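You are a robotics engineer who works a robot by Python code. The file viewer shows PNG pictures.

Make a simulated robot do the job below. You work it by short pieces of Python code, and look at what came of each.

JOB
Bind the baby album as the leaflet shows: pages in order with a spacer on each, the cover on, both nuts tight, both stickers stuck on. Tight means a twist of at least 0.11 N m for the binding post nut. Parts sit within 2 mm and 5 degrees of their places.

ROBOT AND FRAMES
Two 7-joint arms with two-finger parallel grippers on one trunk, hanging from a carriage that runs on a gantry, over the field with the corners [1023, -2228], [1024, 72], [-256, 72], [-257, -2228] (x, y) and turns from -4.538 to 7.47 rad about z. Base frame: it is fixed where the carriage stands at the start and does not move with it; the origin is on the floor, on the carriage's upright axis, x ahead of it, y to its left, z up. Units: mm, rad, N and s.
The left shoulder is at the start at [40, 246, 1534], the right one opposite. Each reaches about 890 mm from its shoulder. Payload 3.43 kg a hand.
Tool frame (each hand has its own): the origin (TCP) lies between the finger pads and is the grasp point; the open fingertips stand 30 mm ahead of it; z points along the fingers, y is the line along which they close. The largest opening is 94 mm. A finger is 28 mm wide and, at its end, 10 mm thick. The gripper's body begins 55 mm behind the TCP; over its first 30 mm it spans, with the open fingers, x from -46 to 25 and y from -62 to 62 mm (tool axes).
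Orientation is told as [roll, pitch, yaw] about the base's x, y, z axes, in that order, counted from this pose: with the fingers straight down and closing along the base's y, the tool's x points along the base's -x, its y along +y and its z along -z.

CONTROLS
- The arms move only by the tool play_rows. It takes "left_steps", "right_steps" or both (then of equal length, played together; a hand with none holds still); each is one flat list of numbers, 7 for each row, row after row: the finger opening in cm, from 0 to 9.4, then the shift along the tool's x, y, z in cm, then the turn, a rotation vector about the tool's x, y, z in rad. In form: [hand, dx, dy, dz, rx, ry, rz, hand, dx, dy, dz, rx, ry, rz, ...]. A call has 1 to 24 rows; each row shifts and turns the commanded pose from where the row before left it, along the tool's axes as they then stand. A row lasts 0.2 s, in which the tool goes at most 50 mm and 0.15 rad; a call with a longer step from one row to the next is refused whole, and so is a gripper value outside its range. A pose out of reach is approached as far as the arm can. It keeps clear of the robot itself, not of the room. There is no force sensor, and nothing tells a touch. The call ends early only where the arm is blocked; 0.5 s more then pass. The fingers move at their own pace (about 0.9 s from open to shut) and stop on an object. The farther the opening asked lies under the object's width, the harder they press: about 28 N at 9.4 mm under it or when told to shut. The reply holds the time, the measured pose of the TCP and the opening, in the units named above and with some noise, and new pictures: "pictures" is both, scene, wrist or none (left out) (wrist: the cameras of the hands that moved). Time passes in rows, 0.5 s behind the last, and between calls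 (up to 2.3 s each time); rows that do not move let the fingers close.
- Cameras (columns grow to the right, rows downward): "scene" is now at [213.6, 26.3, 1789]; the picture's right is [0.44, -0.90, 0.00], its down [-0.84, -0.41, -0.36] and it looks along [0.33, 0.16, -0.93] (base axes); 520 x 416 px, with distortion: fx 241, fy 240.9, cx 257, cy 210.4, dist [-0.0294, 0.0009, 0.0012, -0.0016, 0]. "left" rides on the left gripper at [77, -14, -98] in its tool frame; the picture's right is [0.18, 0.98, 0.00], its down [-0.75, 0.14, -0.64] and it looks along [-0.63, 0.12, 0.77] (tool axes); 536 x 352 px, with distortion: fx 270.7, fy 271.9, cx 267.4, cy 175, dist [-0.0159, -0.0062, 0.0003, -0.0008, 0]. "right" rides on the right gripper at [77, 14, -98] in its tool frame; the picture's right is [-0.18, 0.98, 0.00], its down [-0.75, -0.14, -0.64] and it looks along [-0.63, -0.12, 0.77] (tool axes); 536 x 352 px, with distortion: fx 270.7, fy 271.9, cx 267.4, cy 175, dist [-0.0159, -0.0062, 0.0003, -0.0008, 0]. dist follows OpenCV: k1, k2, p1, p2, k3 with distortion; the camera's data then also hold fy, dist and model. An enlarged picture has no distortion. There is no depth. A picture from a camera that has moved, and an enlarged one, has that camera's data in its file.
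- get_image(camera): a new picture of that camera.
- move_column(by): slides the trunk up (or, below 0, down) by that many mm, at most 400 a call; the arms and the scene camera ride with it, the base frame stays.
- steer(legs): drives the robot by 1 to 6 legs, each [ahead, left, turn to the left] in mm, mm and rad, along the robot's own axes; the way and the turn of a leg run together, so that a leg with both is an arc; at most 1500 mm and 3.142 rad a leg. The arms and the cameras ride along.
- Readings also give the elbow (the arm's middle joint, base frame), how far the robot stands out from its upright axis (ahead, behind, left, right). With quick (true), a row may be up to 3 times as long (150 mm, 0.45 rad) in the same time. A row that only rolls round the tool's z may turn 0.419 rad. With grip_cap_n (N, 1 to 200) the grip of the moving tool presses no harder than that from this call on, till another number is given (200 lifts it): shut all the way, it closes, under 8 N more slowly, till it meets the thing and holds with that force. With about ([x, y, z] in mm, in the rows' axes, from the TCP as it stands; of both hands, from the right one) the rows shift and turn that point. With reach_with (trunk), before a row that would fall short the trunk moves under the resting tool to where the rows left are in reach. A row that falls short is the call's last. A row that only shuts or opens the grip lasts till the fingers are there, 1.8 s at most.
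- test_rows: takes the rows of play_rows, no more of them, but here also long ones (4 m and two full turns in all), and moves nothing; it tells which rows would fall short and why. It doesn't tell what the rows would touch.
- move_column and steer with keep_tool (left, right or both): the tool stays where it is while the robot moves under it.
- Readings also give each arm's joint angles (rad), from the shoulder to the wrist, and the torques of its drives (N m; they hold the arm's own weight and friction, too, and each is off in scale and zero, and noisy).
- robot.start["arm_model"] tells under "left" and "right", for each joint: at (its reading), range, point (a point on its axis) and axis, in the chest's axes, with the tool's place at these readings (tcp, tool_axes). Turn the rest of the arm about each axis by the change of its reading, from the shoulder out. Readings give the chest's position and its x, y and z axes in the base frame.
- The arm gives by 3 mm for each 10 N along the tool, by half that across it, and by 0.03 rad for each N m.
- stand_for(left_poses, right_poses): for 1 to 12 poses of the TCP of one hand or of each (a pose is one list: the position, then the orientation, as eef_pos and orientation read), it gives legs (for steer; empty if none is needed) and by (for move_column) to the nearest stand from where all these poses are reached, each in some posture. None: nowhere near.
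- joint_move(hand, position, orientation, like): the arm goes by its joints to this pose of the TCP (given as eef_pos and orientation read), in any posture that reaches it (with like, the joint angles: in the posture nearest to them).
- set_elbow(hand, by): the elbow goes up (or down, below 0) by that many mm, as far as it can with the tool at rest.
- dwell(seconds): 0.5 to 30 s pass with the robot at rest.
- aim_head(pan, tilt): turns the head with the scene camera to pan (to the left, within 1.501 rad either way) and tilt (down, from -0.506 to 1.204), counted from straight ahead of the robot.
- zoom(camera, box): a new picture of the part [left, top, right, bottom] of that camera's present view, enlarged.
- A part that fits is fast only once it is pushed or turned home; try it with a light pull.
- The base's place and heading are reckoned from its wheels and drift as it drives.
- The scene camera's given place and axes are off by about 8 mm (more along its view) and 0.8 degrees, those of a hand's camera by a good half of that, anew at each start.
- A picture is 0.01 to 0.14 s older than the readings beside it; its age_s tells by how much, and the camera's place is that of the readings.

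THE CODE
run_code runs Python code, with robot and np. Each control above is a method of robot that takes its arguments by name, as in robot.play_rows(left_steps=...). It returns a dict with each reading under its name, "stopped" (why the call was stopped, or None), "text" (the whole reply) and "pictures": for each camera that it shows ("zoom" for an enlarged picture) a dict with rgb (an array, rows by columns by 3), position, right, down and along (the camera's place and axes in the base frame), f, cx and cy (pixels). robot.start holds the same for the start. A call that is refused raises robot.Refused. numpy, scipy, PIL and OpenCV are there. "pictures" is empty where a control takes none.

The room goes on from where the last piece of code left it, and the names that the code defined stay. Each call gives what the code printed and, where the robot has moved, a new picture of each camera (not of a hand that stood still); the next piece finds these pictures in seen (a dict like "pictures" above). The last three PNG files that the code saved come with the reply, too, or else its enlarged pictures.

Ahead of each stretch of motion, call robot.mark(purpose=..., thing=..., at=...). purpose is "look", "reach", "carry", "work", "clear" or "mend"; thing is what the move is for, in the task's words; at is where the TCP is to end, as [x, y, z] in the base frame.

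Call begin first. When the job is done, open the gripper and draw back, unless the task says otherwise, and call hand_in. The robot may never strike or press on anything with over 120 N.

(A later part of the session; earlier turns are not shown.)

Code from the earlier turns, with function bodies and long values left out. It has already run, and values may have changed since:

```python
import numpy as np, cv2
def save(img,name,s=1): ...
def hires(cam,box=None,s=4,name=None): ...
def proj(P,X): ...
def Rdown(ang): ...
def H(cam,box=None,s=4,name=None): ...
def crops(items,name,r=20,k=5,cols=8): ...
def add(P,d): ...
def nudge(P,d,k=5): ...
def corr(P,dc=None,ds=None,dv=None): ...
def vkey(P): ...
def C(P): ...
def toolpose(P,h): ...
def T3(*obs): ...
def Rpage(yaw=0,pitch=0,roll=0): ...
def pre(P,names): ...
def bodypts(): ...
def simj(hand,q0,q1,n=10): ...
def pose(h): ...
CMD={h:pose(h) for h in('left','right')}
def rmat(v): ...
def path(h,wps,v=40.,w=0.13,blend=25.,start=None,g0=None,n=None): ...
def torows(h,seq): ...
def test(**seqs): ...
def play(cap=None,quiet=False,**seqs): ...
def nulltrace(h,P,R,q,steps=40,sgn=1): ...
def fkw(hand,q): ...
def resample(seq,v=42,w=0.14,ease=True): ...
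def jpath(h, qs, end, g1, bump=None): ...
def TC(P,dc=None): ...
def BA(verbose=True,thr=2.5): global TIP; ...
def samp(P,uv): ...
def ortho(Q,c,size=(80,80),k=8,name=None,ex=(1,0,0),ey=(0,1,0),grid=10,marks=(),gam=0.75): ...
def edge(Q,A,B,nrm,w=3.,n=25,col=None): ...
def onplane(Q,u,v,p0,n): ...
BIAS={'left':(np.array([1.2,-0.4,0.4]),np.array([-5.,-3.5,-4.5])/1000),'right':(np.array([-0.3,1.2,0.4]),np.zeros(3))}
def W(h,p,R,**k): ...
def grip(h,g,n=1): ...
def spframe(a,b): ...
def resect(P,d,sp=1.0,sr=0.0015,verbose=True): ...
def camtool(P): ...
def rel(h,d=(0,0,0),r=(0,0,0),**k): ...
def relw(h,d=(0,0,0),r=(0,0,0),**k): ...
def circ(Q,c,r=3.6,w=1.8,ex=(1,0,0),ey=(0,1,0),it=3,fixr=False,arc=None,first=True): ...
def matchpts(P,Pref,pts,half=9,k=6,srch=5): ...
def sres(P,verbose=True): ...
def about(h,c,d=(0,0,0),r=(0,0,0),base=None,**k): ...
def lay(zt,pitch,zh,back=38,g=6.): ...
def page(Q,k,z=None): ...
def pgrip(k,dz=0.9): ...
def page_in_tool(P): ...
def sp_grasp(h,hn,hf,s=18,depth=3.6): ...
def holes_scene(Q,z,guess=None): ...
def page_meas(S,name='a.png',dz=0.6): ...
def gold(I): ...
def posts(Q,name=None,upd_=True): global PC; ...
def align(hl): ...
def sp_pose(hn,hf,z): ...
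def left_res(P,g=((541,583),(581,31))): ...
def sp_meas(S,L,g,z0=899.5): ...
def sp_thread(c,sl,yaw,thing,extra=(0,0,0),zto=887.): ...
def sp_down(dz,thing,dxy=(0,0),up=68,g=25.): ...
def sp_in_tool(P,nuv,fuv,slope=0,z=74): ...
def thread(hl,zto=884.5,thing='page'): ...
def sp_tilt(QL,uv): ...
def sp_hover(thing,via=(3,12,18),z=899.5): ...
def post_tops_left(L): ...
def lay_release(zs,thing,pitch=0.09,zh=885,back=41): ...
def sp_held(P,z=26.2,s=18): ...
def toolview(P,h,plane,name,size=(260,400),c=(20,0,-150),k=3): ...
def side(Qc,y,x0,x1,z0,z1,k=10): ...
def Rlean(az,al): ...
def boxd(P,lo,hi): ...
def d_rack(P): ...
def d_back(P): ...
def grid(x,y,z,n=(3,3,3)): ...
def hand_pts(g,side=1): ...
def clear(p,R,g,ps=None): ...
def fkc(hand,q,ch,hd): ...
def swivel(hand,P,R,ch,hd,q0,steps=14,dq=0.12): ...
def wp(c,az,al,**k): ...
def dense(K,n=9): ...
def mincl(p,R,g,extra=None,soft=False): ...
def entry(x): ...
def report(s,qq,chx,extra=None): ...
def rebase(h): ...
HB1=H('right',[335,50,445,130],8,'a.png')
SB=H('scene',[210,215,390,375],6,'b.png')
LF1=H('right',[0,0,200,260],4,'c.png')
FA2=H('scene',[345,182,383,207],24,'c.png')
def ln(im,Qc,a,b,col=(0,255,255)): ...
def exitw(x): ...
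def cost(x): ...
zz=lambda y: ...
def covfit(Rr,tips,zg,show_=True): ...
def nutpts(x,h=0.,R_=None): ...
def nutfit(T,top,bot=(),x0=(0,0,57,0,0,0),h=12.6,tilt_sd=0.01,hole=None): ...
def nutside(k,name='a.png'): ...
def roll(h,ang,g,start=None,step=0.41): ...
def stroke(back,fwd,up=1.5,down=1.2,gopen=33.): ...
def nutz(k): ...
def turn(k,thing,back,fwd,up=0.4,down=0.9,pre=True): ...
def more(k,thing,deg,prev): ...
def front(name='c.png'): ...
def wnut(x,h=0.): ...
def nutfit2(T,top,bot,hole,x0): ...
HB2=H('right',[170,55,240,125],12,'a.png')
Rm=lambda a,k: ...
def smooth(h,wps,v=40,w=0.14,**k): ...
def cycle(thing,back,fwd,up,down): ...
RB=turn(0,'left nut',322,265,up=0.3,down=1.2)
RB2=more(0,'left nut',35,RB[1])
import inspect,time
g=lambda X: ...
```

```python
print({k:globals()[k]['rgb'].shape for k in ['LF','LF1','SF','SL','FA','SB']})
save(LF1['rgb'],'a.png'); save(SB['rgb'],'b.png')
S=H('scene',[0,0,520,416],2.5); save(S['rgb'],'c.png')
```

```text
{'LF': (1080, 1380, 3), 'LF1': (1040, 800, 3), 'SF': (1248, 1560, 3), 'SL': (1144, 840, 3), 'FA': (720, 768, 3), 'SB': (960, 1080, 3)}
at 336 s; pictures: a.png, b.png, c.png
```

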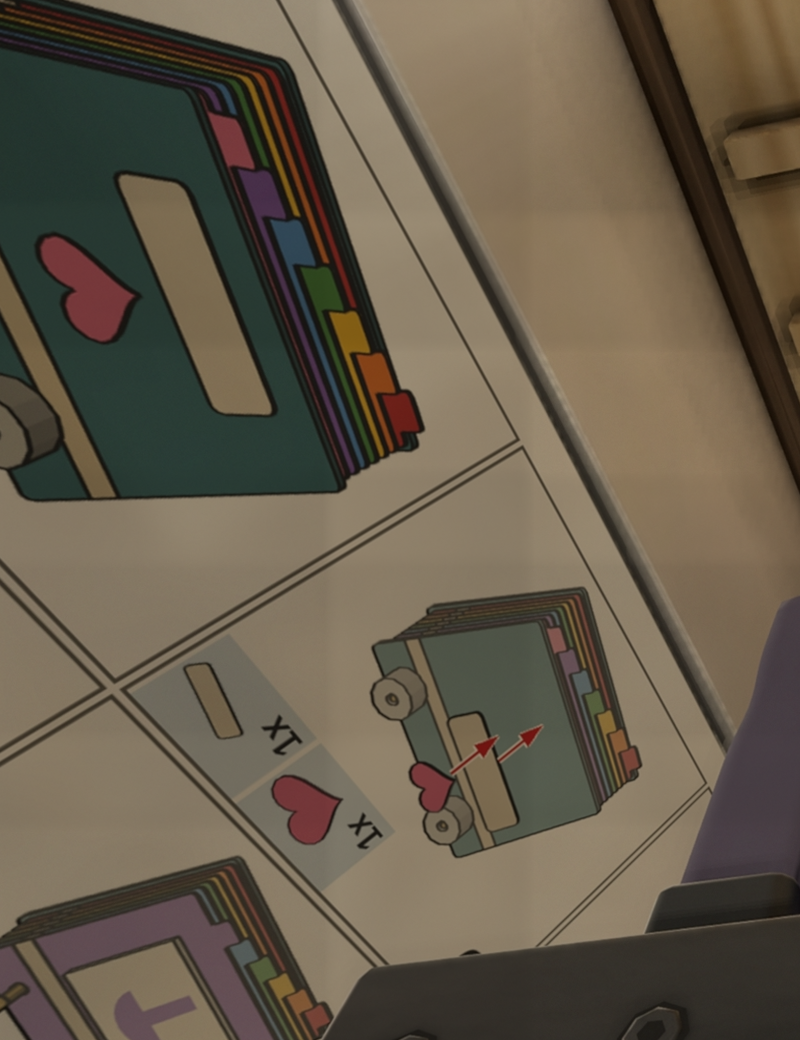

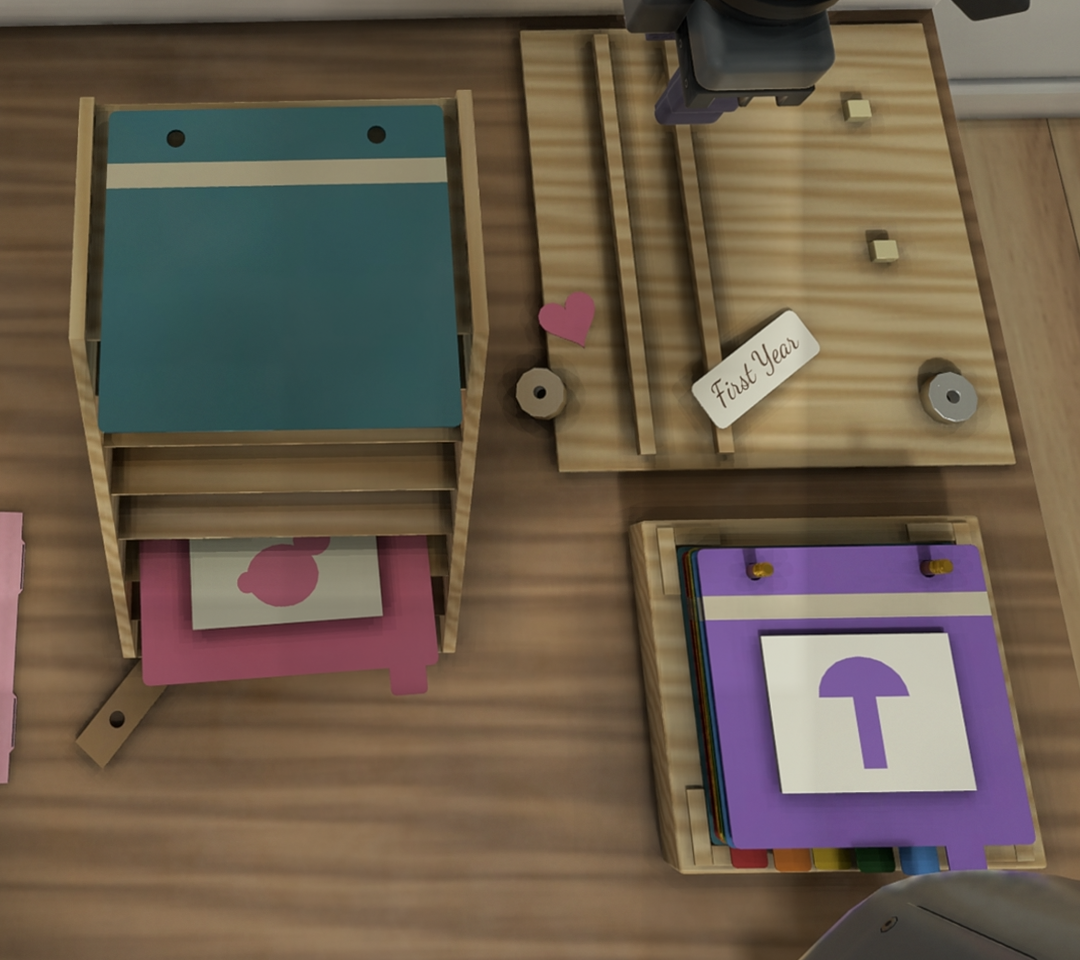

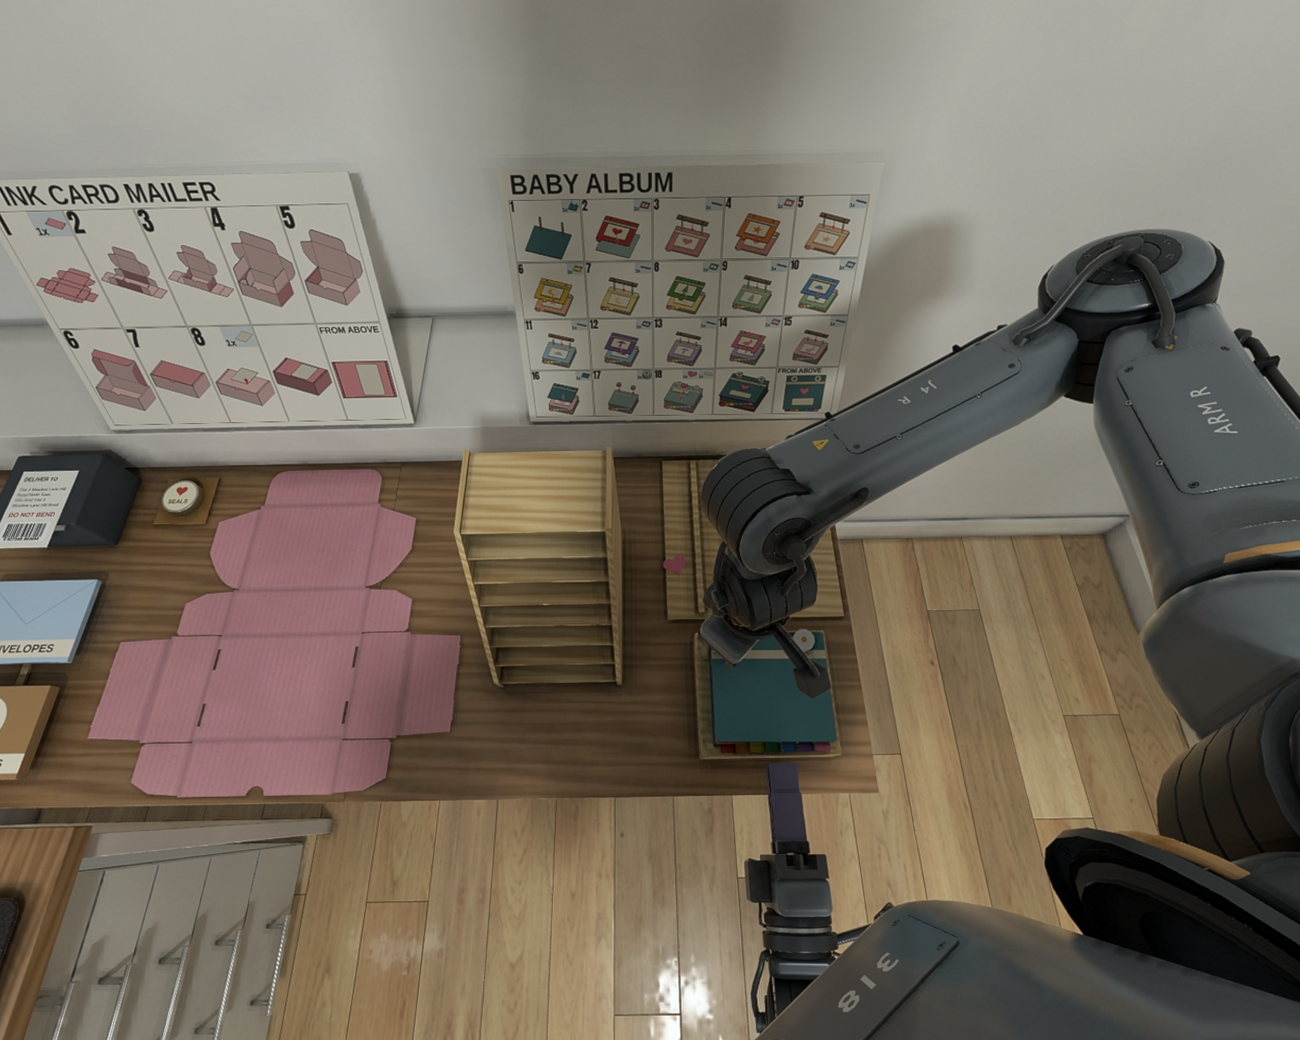

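```python
from scipy import ndimage as ndi, optimize as opt
def rectFA(P,cor,k=6,name=None):
    im=P['rgb'].astype(np.float32); gray=im.mean(2)
    cor=np.array(cor,float) # TL,TR,BR,BL
    lines=[]
    for i in range(4):
        a,b=cor[i],cor[(i+1)%4]; d=(b-a)/np.linalg.norm(b-a); n=np.array([-d[1],d[0]]); pts=[]
        for t in np.linspace(0.06,0.94,60):
            c=a+t*(b-a); s=np.arange(-7,7.01,0.25); v=ndi.map_coordinates(gray,[c[1]+s*n[1],c[0]+s*n[0]],order=3)
            if v[:6].mean()<v[-6:].mean()+25: continue
            # outer edge: half way between paper and darkest
            j=np.argmin(v); th=(v[:6].mean()+v[j])/2; jj=np.where(v[:j+1]<th)[0][0]
            e=s[jj-1]+(v[jj-1]-th)/(v[jj-1]-v[jj])*0.25
            pts.append((*(c+e*n),*(c+s[j]*n)))
        pts=np.array(pts); print(i,len(pts),'outer-to-dark',np.linalg.norm(pts[:,:2]-pts[:,2:],axis=1).mean().round(2))
        lines.append(pts)
    return lines
LL=rectFA(FA2,[(253,167),(666,162),(571,477),(174,481)])
def fitl(p):
    for _ in range(3):
        m=p.mean(0); u,s,vt=np.linalg.svd(p-m); n=vt[1]; r=(p-m)@n; p=p[np.abs(r)<max(2*r.std(),0.2)]
    return np.array([*n,-n@m])
Ls=[fitl(l[:,2:]) for l in LL]
cs=[]
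for i in range(4):
    x=np.cross(Ls[i-1],Ls[i]); cs.append(x[:2]/x[2])
cs=np.array(cs); print(cs.round(1))
k=6
dst=np.array([[-67,124],[67,124],[67,0],[-67,0]],float)
HFA=cv2.getPerspectiveTransform(cs.astype(np.float32),dst.astype(np.float32))
T_=np.array([[k,0,75*k],[0,-k,132*k],[0,0,1]])
RFA=cv2.warpPerspective(FA2['rgb'],T_@HFA,(150*k,148*k),flags=cv2.INTER_CUBIC)
im=(255*(RFA/255.)**0.6).astype(np.uint8)
for x in range(-70,71,10):
    cv2.putText(im,str(x),((x+75)*k-10,12),0,.4,(255,0,0))
    for y in range(0,131,10): cv2.circle(im,((x+75)*k,(132-y)*k),1,(255,255,0),-1)
for y in range(0,131,10): cv2.putText(im,str(y),(0,(132-y)*k+4),0,.4,(255,0,0))
save(im,'a.png')
```

```text
0 60 outer-to-dark 3.47
1 60 outer-to-dark 3.24
2 14 outer-to-dark 2.78
3 60 outer-to-dark 3.21
[[255.1 168.1]
 [662.6 163.9]
 [566.9 475.9]
 [174.3 481.5]]
at 336 s; pictures: a.png
```

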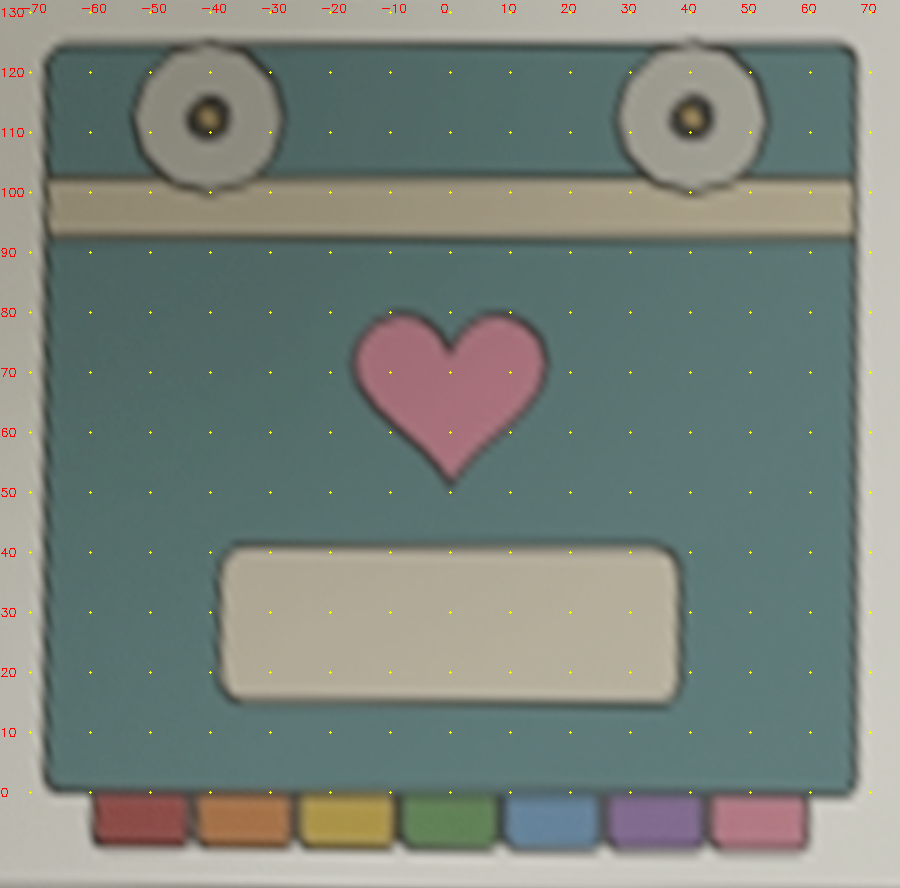

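```python
L=H('left',[0,0,536,352],2); 
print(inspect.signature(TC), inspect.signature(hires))
QL=C(L); pl,Rl=pose('left'); pr,Rr_=pose('right')
u=proj(QL,pl+30*Rl[:,2])/2; u2=proj(QL,pr+30*Rr_[:,2])/2; print(u,u2)
A=H('left',[int(u[0]-60),int(u[1]-35),int(u[0]+60),int(u[1]+60)],8)
B=H('left',[int(u2[0]-55),max(0,int(u2[1]-60)),int(u2[0]+55),int(u2[1]+25)],8)
gm=lambda a,g=0.65:(255*(a/255.)**g).astype(np.uint8)
save(gm(L['rgb']),'a.png'); save(gm(A['rgb']),'b.png'); save(gm(B['rgb']),'c.png')
```

```text
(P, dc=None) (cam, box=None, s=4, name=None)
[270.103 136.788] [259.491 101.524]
at 336 s; pictures: a.png, b.png, c.png
```

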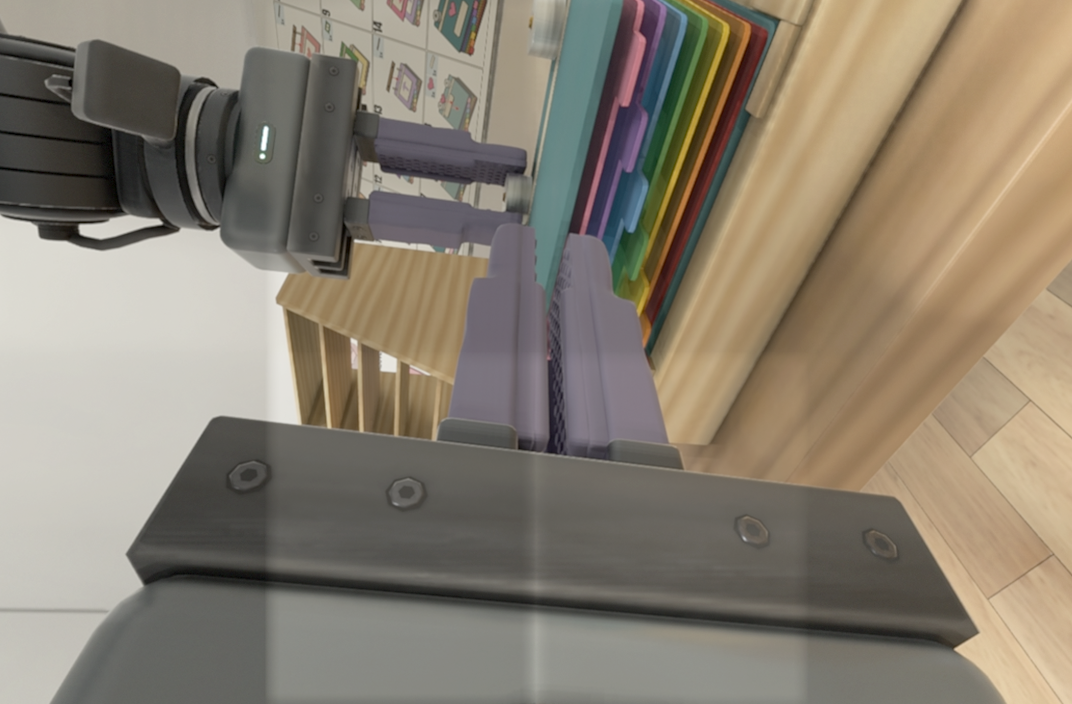

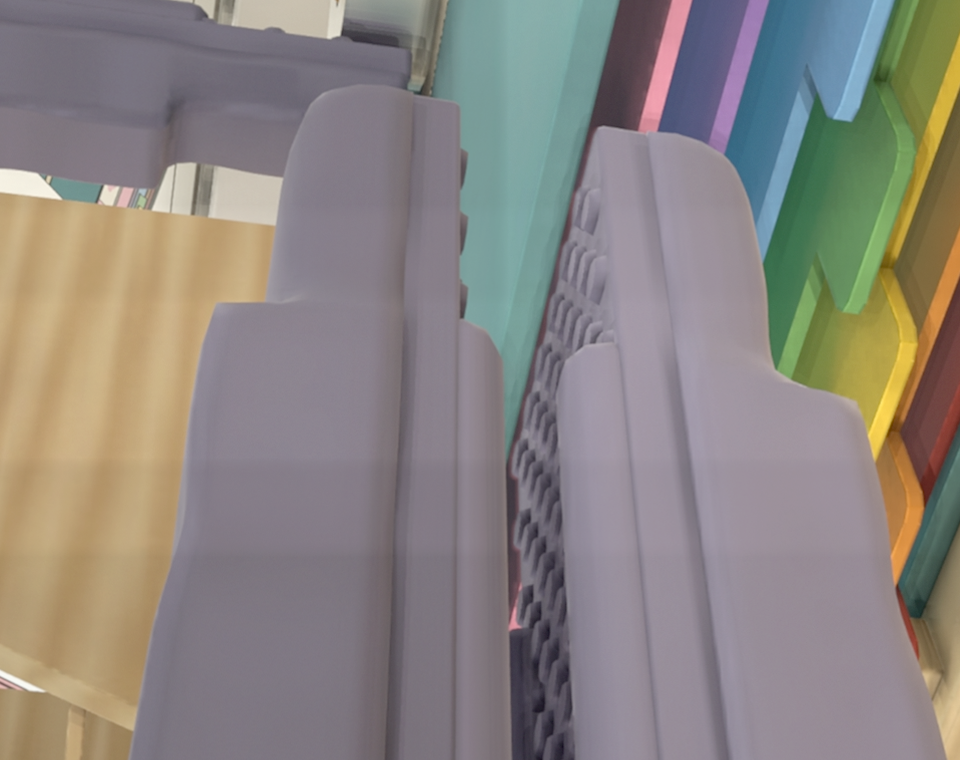

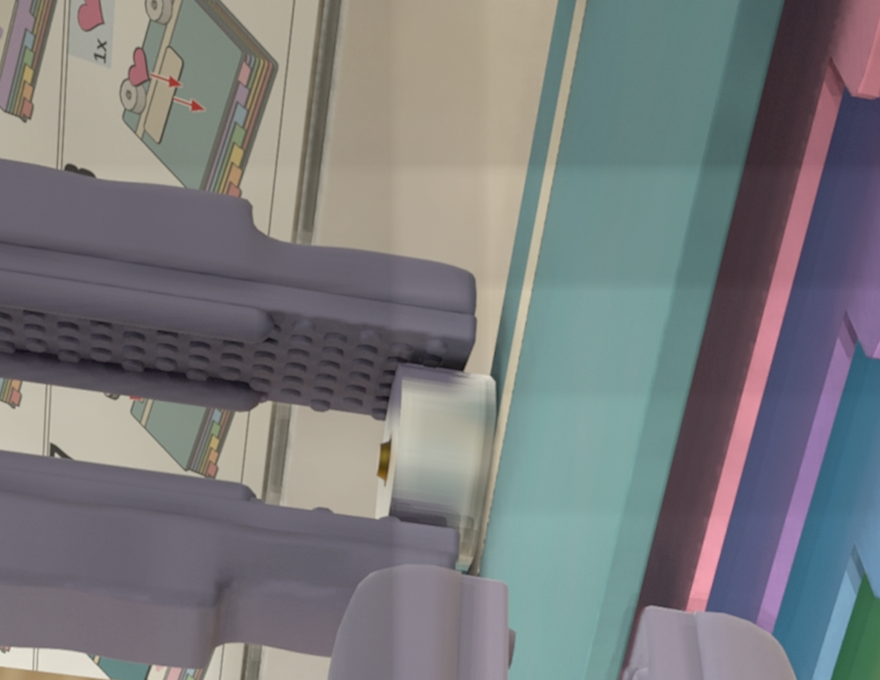

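```python
try:
    QS=sres(SB)
except Exception as e:
    print(e); QS=C(SB)
if isinstance(QS,tuple): QS=QS[0]
ortho(QS,(707,300,809),(120,100),8,'a.png')
ortho(QS,(615,340,804.7),(70,70),10,'b.png')
ortho(C(HB2),(615,340,804.7),(70,70),10,'c.png')
```

```text
6 refs resect [-0.37  0.01  0.49] [-0.  -0.2  0.4] res [1.5 1.4 0.4 1.4 3.1 2.5]
at 336 s; pictures: a.png, b.png, c.png
```

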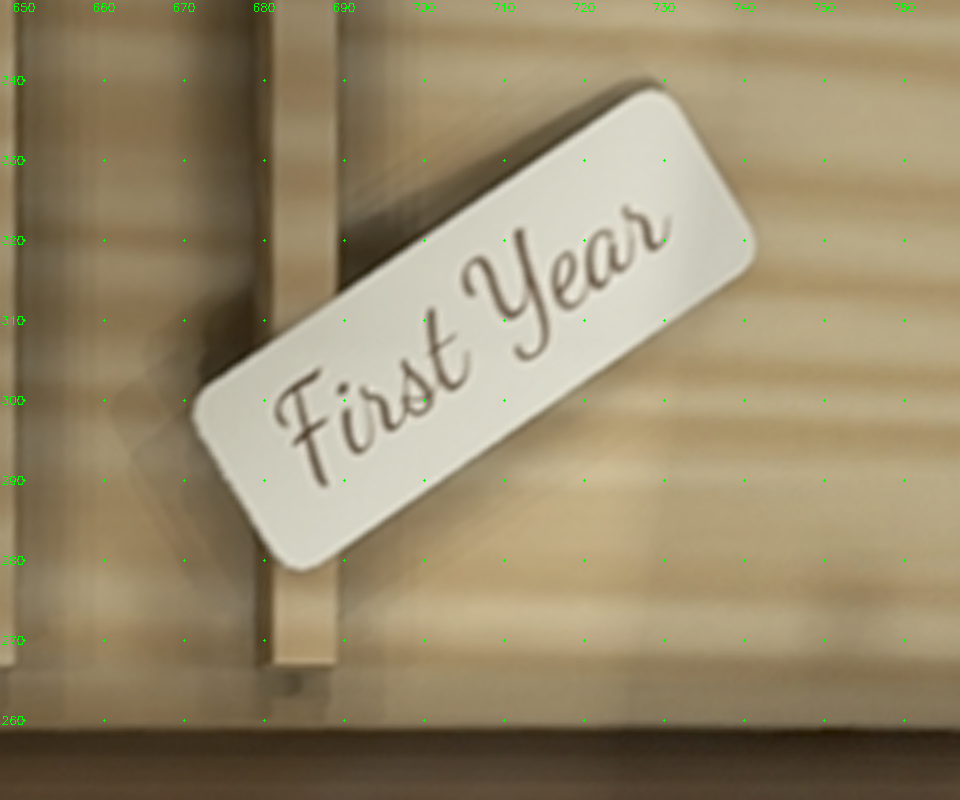

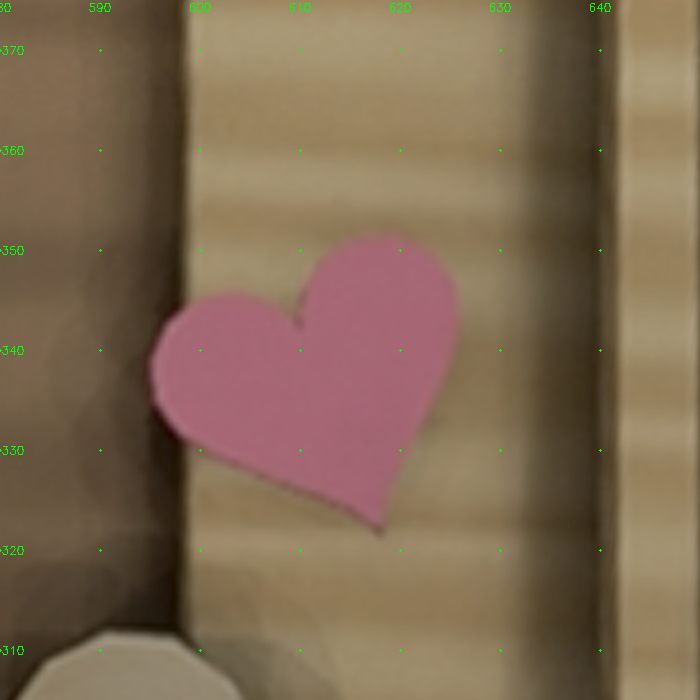

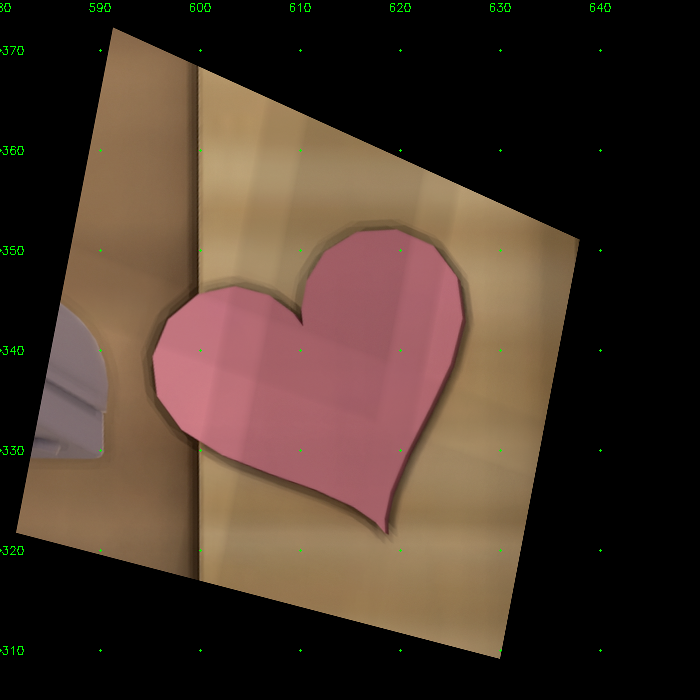

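```python
def WT(tip,R,**k): return W('right',np.array(tip,float)-31.3*R[:,2],R,**k)
RLab=rmat([0,0.11,0])@Rdown(np.radians(34.3))
p,R=CMD['right']; print(p,pose('right')[0],BIAS['right'])
robot.mark(purpose='clear',thing='left nut',at=[672.6,209.6,935])
play(right=[(p,R,35.),(p,R,35.)])
tgt=WT((715.5,315,823),RLab,g=32)
s=smooth('right',[relw('right',(0,0,32),g=35,b=12),dict(p=np.array([700,285,935.]),R=rmat([0,0.05,0])@Rdown(np.radians(12)),g=33,b=30),tgt],v=32,w=0.14)
for q in s: print((q[0]+31.3*q[1][:,2]).round(0),round(mincl(*q)))
test(right=s)
```

```text
[673.128 207.341 909.962] [672.6 209.6 910.6] (array([0. , 2.2, 1. ]), array([ 0.005,  0.004, -0.002]))
NOTE ["right joints allow a turn about the tool's z of: [0.175, -5.76]"]
right at [672.7 209.4 910.9] gap 35.1 err [-0.4  2.1  0.9] [ 9.   3.3 -4.2] q [ 1.26  0.9  -1.83  2.26 -1.3  -0.47  2.73] elbow [912.1, 346.8, 1256.0] chest [664.4, -153.5, 1334.1]
[673. 207. 894.] 83
[676. 215. 910.] 86
[679. 226. 909.] 89
[683. 237. 908.] 93
[686. 247. 907.] 98
[690. 258. 906.] 105
[693. 268. 904.] 112
[697. 279. 899.] 113
[701. 289. 888.] 116
[707. 298. 864.] 121
[713. 308. 836.] 128
[716. 313. 822.] 130
12 rows: every row is in reach
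at 337 s; pictures: scene, right
```

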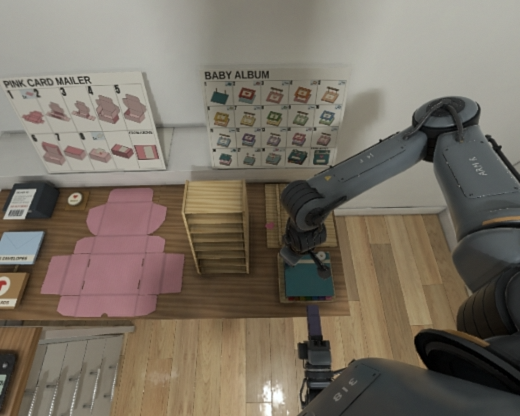

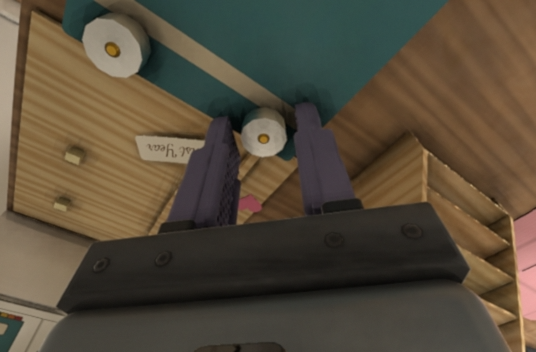

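```python
robot.mark(purpose='reach',thing='label sticker',at=list((tgt['p']+BIAS['right'][0]).round(0)))
play(right=s)
RL1=H('right',[150,0,390,230],5); save(gm(RL1['rgb'],0.8),'a.png')
Q=C(RL1)
ex=np.array([np.cos(0.165),0,-np.sin(0.165)])
ortho(Q,(708,310,813.5-0.165*(708-688.6)),(110,90),9,'b.png',ex=ex)
print(pose('right')[0]+31.3*pose('right')[1][:,2])
```

```text
NOTE ["right joints allow a turn about the tool's z of: [2.269, -3.84]"]
right at [720.5 316.5 854.4] gap 32.2 err [1.6 3.7 1.3] [3.7 2.1 0.3] q [ 1.31  1.13 -2.02  1.97 -0.84 -0.33  0.74] elbow [986.7, 322.0, 1278.8] chest [664.5, -153.3, 1335.3]
[717.123 316.451 823.283]
at 340 s; pictures: scene, right, a.png, b.png
```

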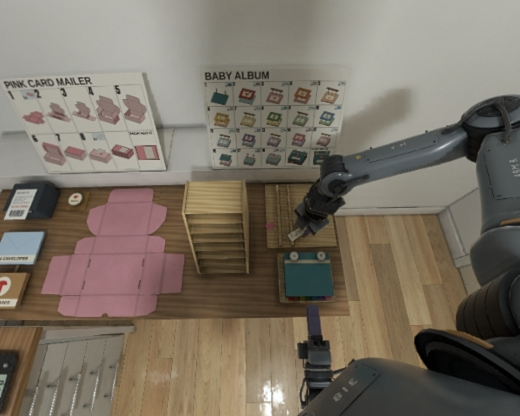

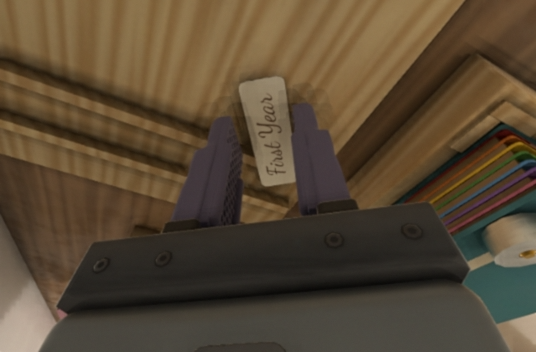

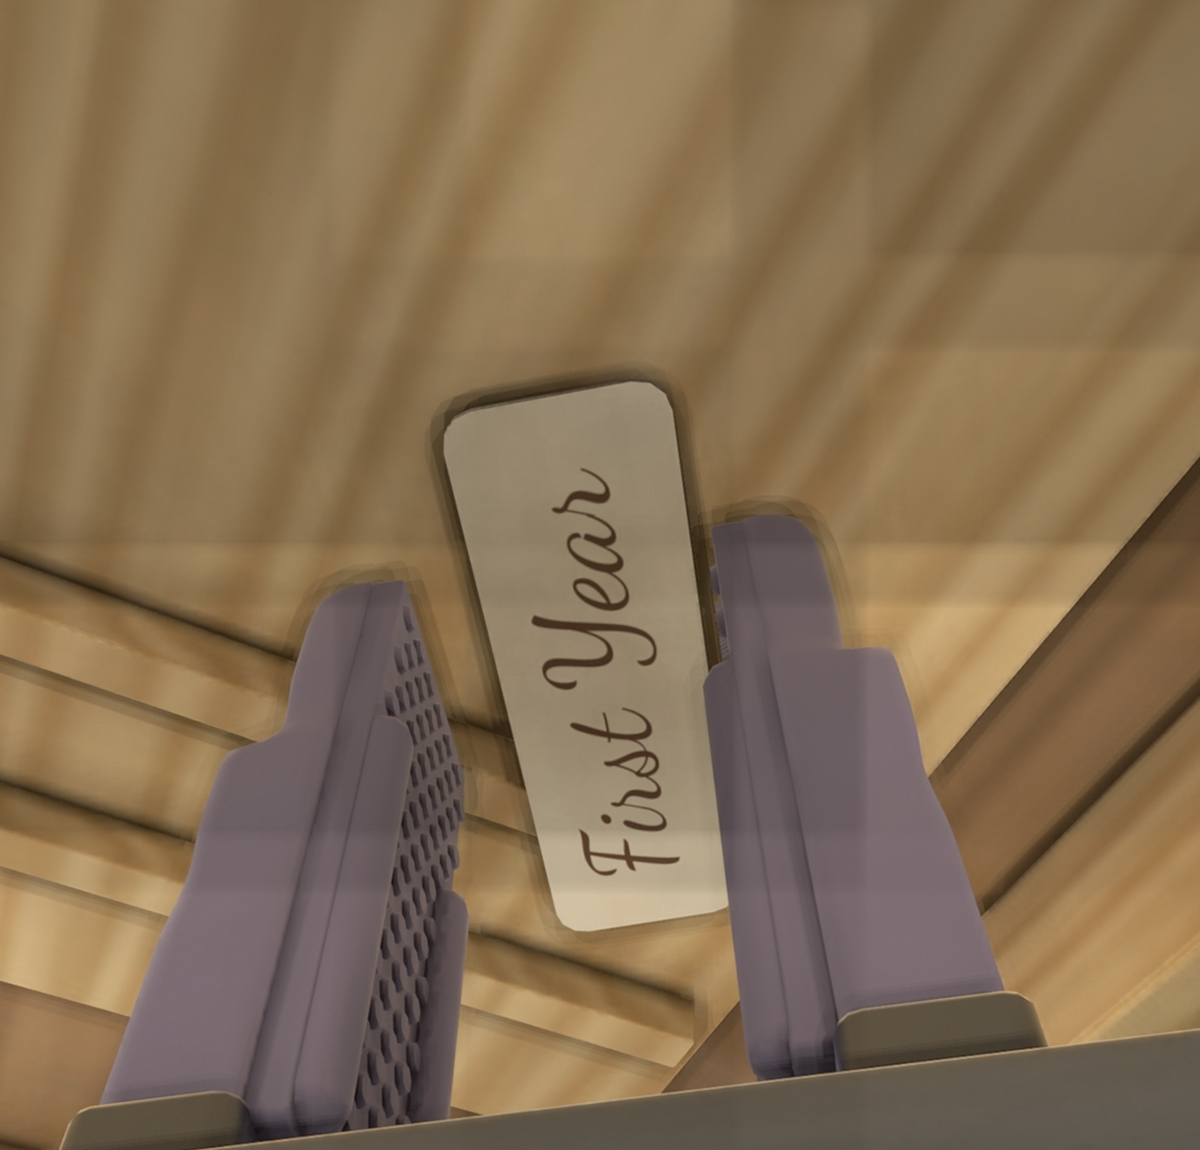

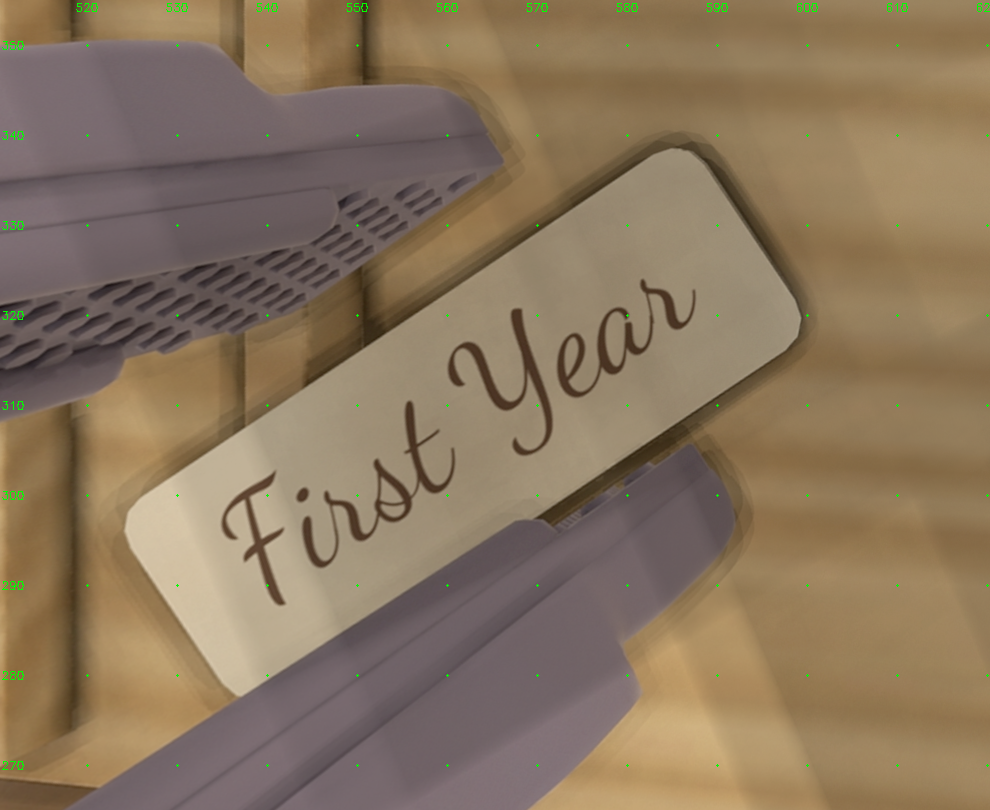

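```python
from scipy.spatial.transform import Rotation as Rot
def lab_edges(Q,c,R,dims=(76,26),rng=2.0,ok=None,chan=None,sgn=1,n=(24,10),thr=12):
    im=Q['rgb'].astype(np.float32); g=im.mean(2) if chan is None else im@np.array(chan,np.float32)
    out=[]
    for e,(ax,sg) in enumerate([(1,1),(1,-1),(0,1),(0,-1)]):
        Lh=dims[1-ax]/2-5
        for t in np.linspace(-Lh,Lh,n[1-ax]):
            if ok is not None and not ok(e,t): continue
            l=np.zeros(3); l[ax]=sg*dims[ax]/2; l[1-ax]=t
            nn=np.zeros(3); nn[ax]=sg; ss=np.arange(-rng,rng+.001,0.04)
            uv=proj(Q,c+(l+ss[:,None]*nn)@R.T)
            if uv.min()<2 or uv[:,0].max()>g.shape[1]-3 or uv[:,1].max()>g.shape[0]-3: continue
            v=ndi.map_coordinates(g,[uv[:,1],uv[:,0]],order=1); d=-sgn*ndi.gaussian_filter1d(v,2.5,order=1,mode='nearest'); j=np.argmax(d)
            if j<4 or j>len(d)-5 or abs(v[max(j-10,0)]-v[min(j+10,len(v)-1)])<thr: continue
            out.append((e,t,*uv[j]))
    return np.array(out)
def lab_fit(obs,c,R,dims=(76,26),free=(1,1,1,1,1,1,0,0),prior=None):
    free=np.array(free,bool)
    def unpack(z):
        x=np.zeros(8); x[free]=z; return c+x[:3],rmat(x[3:6])@R,(dims[0]+x[6],dims[1]+x[7])
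    def res(z):
        c1,R1,dm=unpack(z); r=[]
        for Q,E,sig in obs:
            for e,(ax,sg) in enumerate([(1,1),(1,-1),(0,1),(0,-1)]):
                m=E[E[:,0]==e]
                if not len(m): continue
                l=np.zeros((2,3)); l[:,ax]=sg*dm[ax]/2; l[:,1-ax]=[-10,10]; a,b=proj(Q,c1+l@R1.T); d=(b-a)/np.linalg.norm(b-a)
                r+=list(((m[:,2:]-a)@[-d[1],d[0]])/sig)
        if prior: r+=list(prior(c1,R1,dm))
        return np.array(r)
    o=opt.least_squares(res,np.zeros(free.sum()),loss='soft_l1',x_scale=np.array([1,1,1,.01,.01,.01,1,1])[free]); c1,R1,dm=unpack(o.x)
    return c1,R1,dm,np.sqrt(np.mean(o.fun**2))
c0=np.array([707.,309,810.5]); R0=rmat([0,0.165,0])@rmat([0,0,np.radians(34)])
ok=lambda e,t: not(e==1 and t<5) and not (e==3 and t<-6)
for it in range(3):
    E=lab_edges(Q,c0,R0,rng=2.5 if it==0 else 1.2,ok=ok)
    c0,R0,dm,rms=lab_fit([(Q,E,1)],c0,R0)
    print(len(E),[int((E[:,0]==e).sum()) for e in range(4)],c0.round(2),'normal',R0[:,2].round(3),'yaw',np.degrees(np.arctan2(R0[1,0],R0[0,0])).round(2),dm,round(rms,2))
for fr in [(1,1,1,1,1,1,1,0)]:
    c1,R1_,dm,rms=lab_fit([(Q,E,1)],c0,R0,free=fr); print(c1.round(2),R1_[:,2].round(3),dm,rms)
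cs_=[c0+R0@[sx*(38-1.2),sy*(13-1.2),0] for sx in(1,-1) for sy in (1,-1)]; print(np.array(cs_).round(1))
ortho(Q,(700,300,813),(130,100),7,'a.png')
```

```text
35 [24, 10, 1, 0] [705.46 308.29 812.26] normal [0.188 0.006 0.982] yaw 34.43 (np.float64(76.0), np.float64(26.0)) 0.72
52 [24, 10, 10, 8] [705.34 308.31 812.12] normal [0.161 0.005 0.987] yaw 34.14 (np.float64(76.0), np.float64(26.0)) 0.46
52 [24, 10, 10, 8] [705.35 308.31 812.12] normal [0.161 0.005 0.987] yaw 34.15 (np.float64(76.0), np.float64(26.0)) 0.44
[705.18 308.24 811.98] [ 0.156 -0.001  0.988] (np.float64(76.40032542383238), np.float64(26.0)) 0.4325857132604857
[[729.  338.6 808.1]
 [742.  319.  806.1]
 [668.7 297.7 818.2]
 [681.7 278.  816.1]]
at 340 s; pictures: a.png
```

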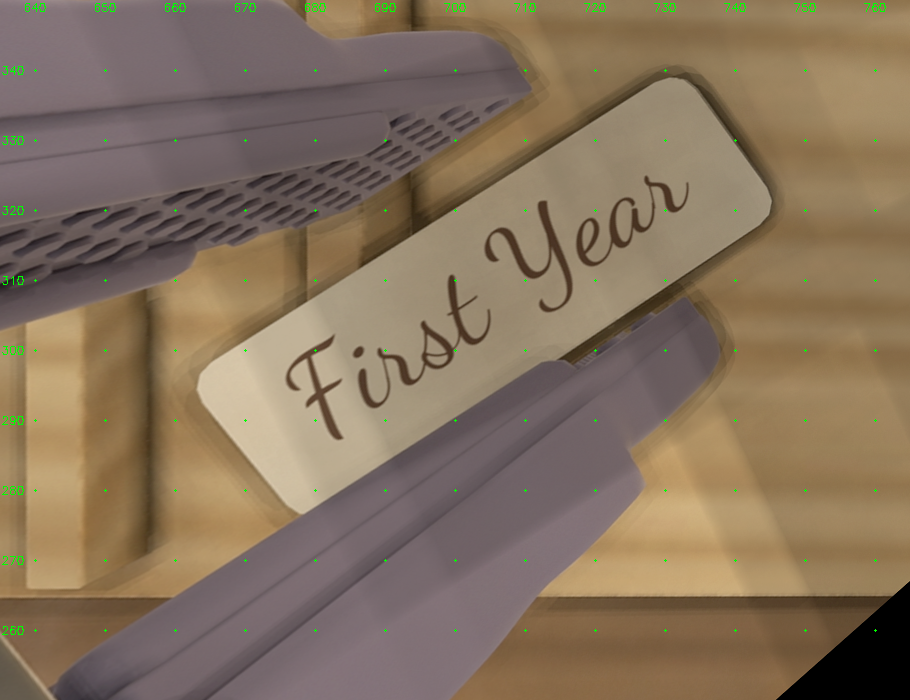

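```python
def totool(Pic,c,R):
    Qw=C(Pic); Qt=TC(Pic)
    Aw=np.stack([Qw['right'],Qw['down'],Qw['along']],1); At=np.stack([Qt['right'],Qt['down'],Qt['along']],1)
    M=At@Aw.T
    return Qt['position']+M@(c-Qw['position']),M@R
ct,Rt=totool(RL1,c0,R0); print(ct.round(2),Rt.round(3))
tip=ct+Rt@np.array([11.6,0,-2.1]); d=tip-[0,0,30]; yaw=np.arctan2(Rt[1,0],Rt[0,0]); print(d,yaw)
w=rel('right',d,(0,0,yaw),g=32)
robot.mark(purpose='reach',thing='label sticker',at=list((w['p']+BIAS['right'][0]).round(0)))
play(right=path('right',[w],v=7))
RL2=H('right',[190,50,350,210],6); save(gm(RL2['rgb'],0.8),'a.png')
c2,R2_=tip*0+ct-d,Rt
c2=rmat([0,0,-yaw])@c2; R2_=rmat([0,0,-yaw])@R2_
Qt=TC(RL2)
for it in range(3):
    E=lab_edges(Qt,c2,R2_,rng=2.0 if it==0 else 1.0,ok=lambda e,t: not(e==1 and t<25) and not (e==3 and t<-6))
    c2,R2_,dm,rms=lab_fit([(Qt,E,1)],c2,R2_)
print([int((E[:,0]==e).sum()) for e in range(4)],c2.round(2),R2_.round(3),rms)
print('label z at finger centre',(c2+R2_@[11.6,0,0]).round(2))
```

```text
[-12.77   0.99  42.46] [[ 0.999  0.012  0.048]
 [ 0.01  -1.     0.028]
 [ 0.048 -0.028 -0.998]]
[-1.282  1.054 15.114] 0.010369116341347875
NOTE ["right joints allow a turn about the tool's z of: [2.269, -3.84]"]
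right at [717.  313.2 839.6] gap 32.2 err [0.1 2.1 1.5] [ 2.9  3.2 -2.3] q [ 1.28  1.11 -2.02  1.94 -0.81 -0.34  0.74] elbow [981.2, 325.2, 1270.3] chest [664.4, -153.3, 1335.3]
[24, 3, 10, 0] [-10.41   0.07  30.08] [[ 1.     0.009  0.021]
 [ 0.008 -0.999  0.051]
 [ 0.021 -0.051 -0.998]] 0.6636295176880691
label z at finger centre [ 1.18  0.15 30.33]
at 341 s; pictures: scene, right, a.png
```

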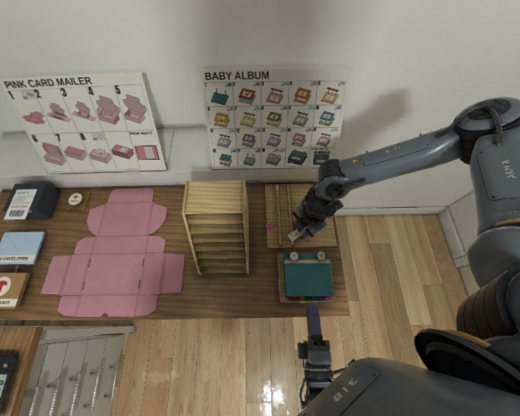

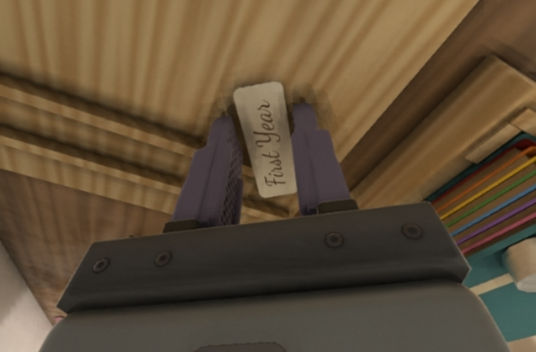

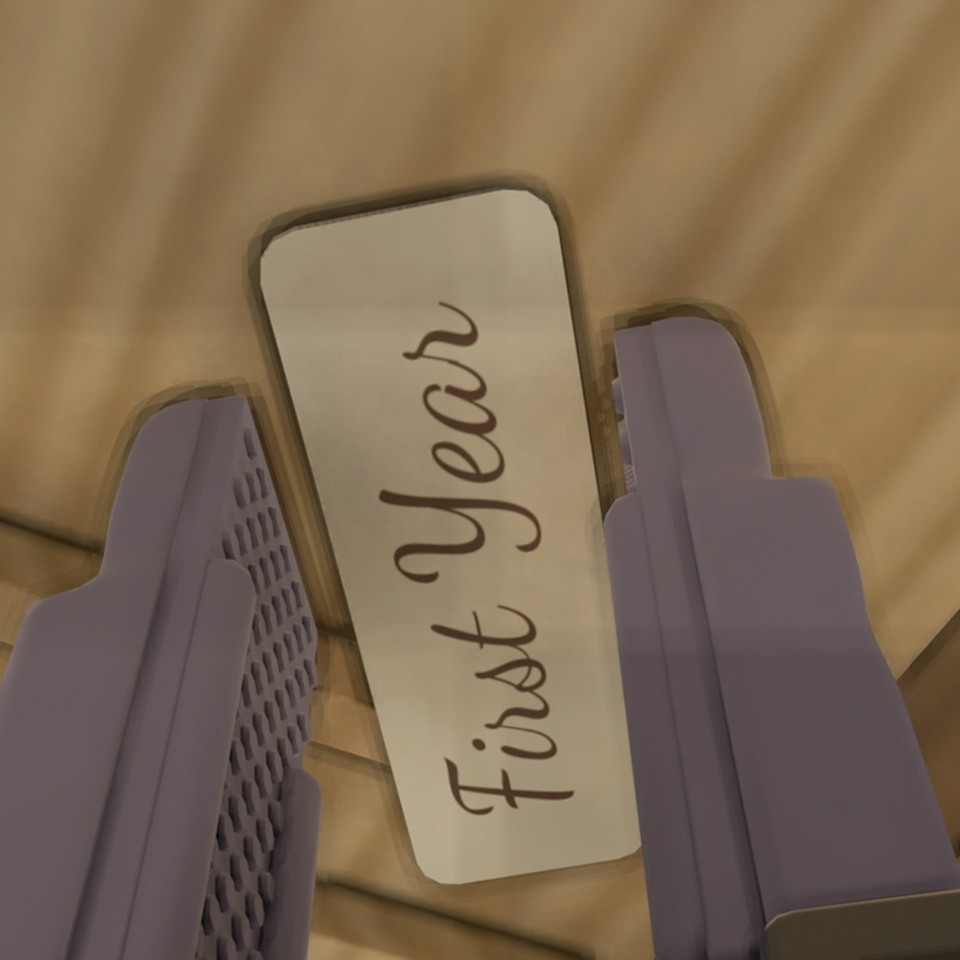

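```python
c2=rmat([0,0,-yaw])@(ct-d); R2_=rmat([0,0,-yaw])@Rt; print('expected',c2.round(2))
for it in range(4):
    E=lab_edges(Qt,c2,R2_,rng=3.5 if it<2 else 1.0,ok=lambda e,t: not(e==1 and t<5) and not (e==3 and t<-6))
    if it: E=E
    c2,R2_,dm,rms=lab_fit([(Qt,E,1)],c2,R2_,free=(1,1,1,0,0,0,0,0) if it<2 else (1,1,1,1,1,1,0,0))
    print([int((E[:,0]==e).sum()) for e in range(4)],c2.round(2),R2_[:,2].round(3),round(rms,2),'z at finger centre',(c2+R2_@[11.6,0,0]).round(2))
im=gm(RL2['rgb'],0.8).copy()
for e in E: cv2.circle(im,(int(e[2]),int(e[3])),2,(255,0,0),-1)
for sy in(1,-1):
    for z,col in((30,(0,255,0)),):
        a=proj(Qt,np.array([[14,sy*16.1,z],[-14,sy*16.1,z],[-14,sy*26.1,z],[14,sy*26.1,z]]))
        cv2.polylines(im,[a.astype(np.int32)],True,col,1)
save(im,'a.png')
```

```text
expected [-11.49   0.06  27.35]
[24, 10, 10, 8] [-10.32   0.27  28.98] [ 0.048  0.028 -0.998] 0.81 z at finger centre [ 1.27  0.27 29.53]
[24, 10, 10, 8] [-10.3    0.27  28.93] [ 0.048  0.028 -0.998] 0.74 z at finger centre [ 1.29  0.27 29.49]
[24, 10, 10, 8] [-10.39   0.24  29.1 ] [ 0.049  0.035 -0.998] 0.7 z at finger centre [ 1.19  0.26 29.68]
[24, 10, 10, 8] [-10.41   0.24  29.12] [ 0.049  0.037 -0.998] 0.74 z at finger centre [ 1.18  0.26 29.69]
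at 341 s; pictures: a.png
```

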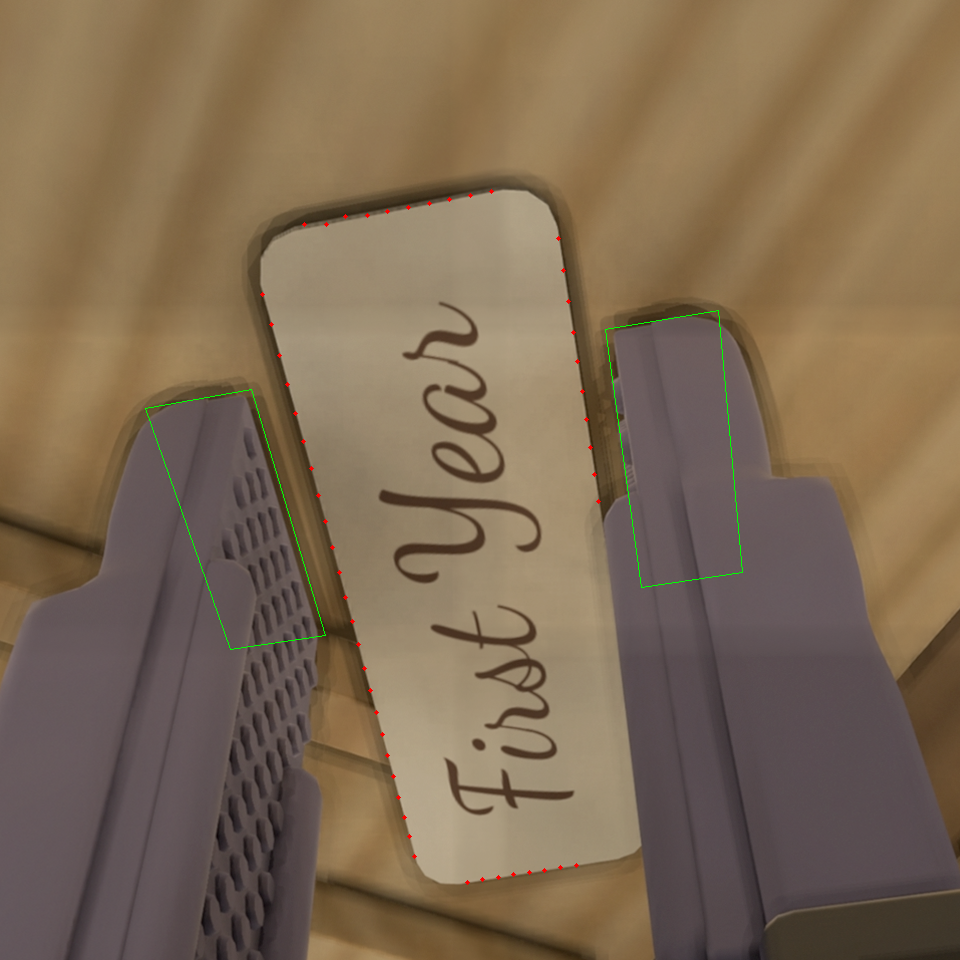

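```python
w=rel('right',(1.2,0.25,1.7),g=32)
s=[(w['p'],w['R'],32.),(w['p'],w['R'],32.),(w['p'],w['R'],0.)]
play(right=s,cap=4)
RL3=H('right',[190,50,350,210],6)
def labtool(Pic,c2,R2_,ok=None,show=None):
    Qt=TC(Pic)
    ok=ok or (lambda e,t: not(e==1 and t<27) and not (e==3 and t<-6) and not (e==0 and -8<t<27))
    for it in range(4):
        E=lab_edges(Qt,c2,R2_,rng=2.5 if it<2 else 0.8,ok=ok)
        c2,R2_,dm,rms=lab_fit([(Qt,E,1)],c2,R2_,free=(1,1,1,0,0,0,0,0) if it<2 else (1,1,1,1,1,1,0,0))
    print([int((E[:,0]==e).sum()) for e in range(4)],c2.round(2),'n',R2_[:,2].round(3),'yaw',R2_[1,0].round(4),'rms',round(rms,2),'z at finger centre',(c2+R2_@[-c2[0],0,0]).round(2))
    if show:
        im=gm(Pic['rgb'],0.8).copy()
        for e in E: cv2.circle(im,(int(e[2]),int(e[3])),2,(255,0,0),-1)
        save(im,show)
    return c2,R2_
c3,R3_=labtool(RL3,c2-[1.2,.25,1.7],R2_,show='a.png')
```

```text
NOTE ["right joints allow a turn about the tool's z of: [2.269, -3.84]"]
right at [716.  315.  837.9] gap 25.8 err [-1.8  3.4  1.6] [ 2.9  3.2 -2.3] q [ 1.31  1.1  -2.07  1.95 -0.8  -0.34  0.75] elbow [976.5, 327.7, 1271.3] chest [663.8, -154.3, 1334.8]
[12, 3, 10, 8] [-10.7    0.04  26.62] n [ 0.045  0.017 -0.999] yaw 0.0022 rms 0.98 z at finger centre [-0.01  0.07 27.1 ]
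at 342 s; pictures: scene, right, a.png
```

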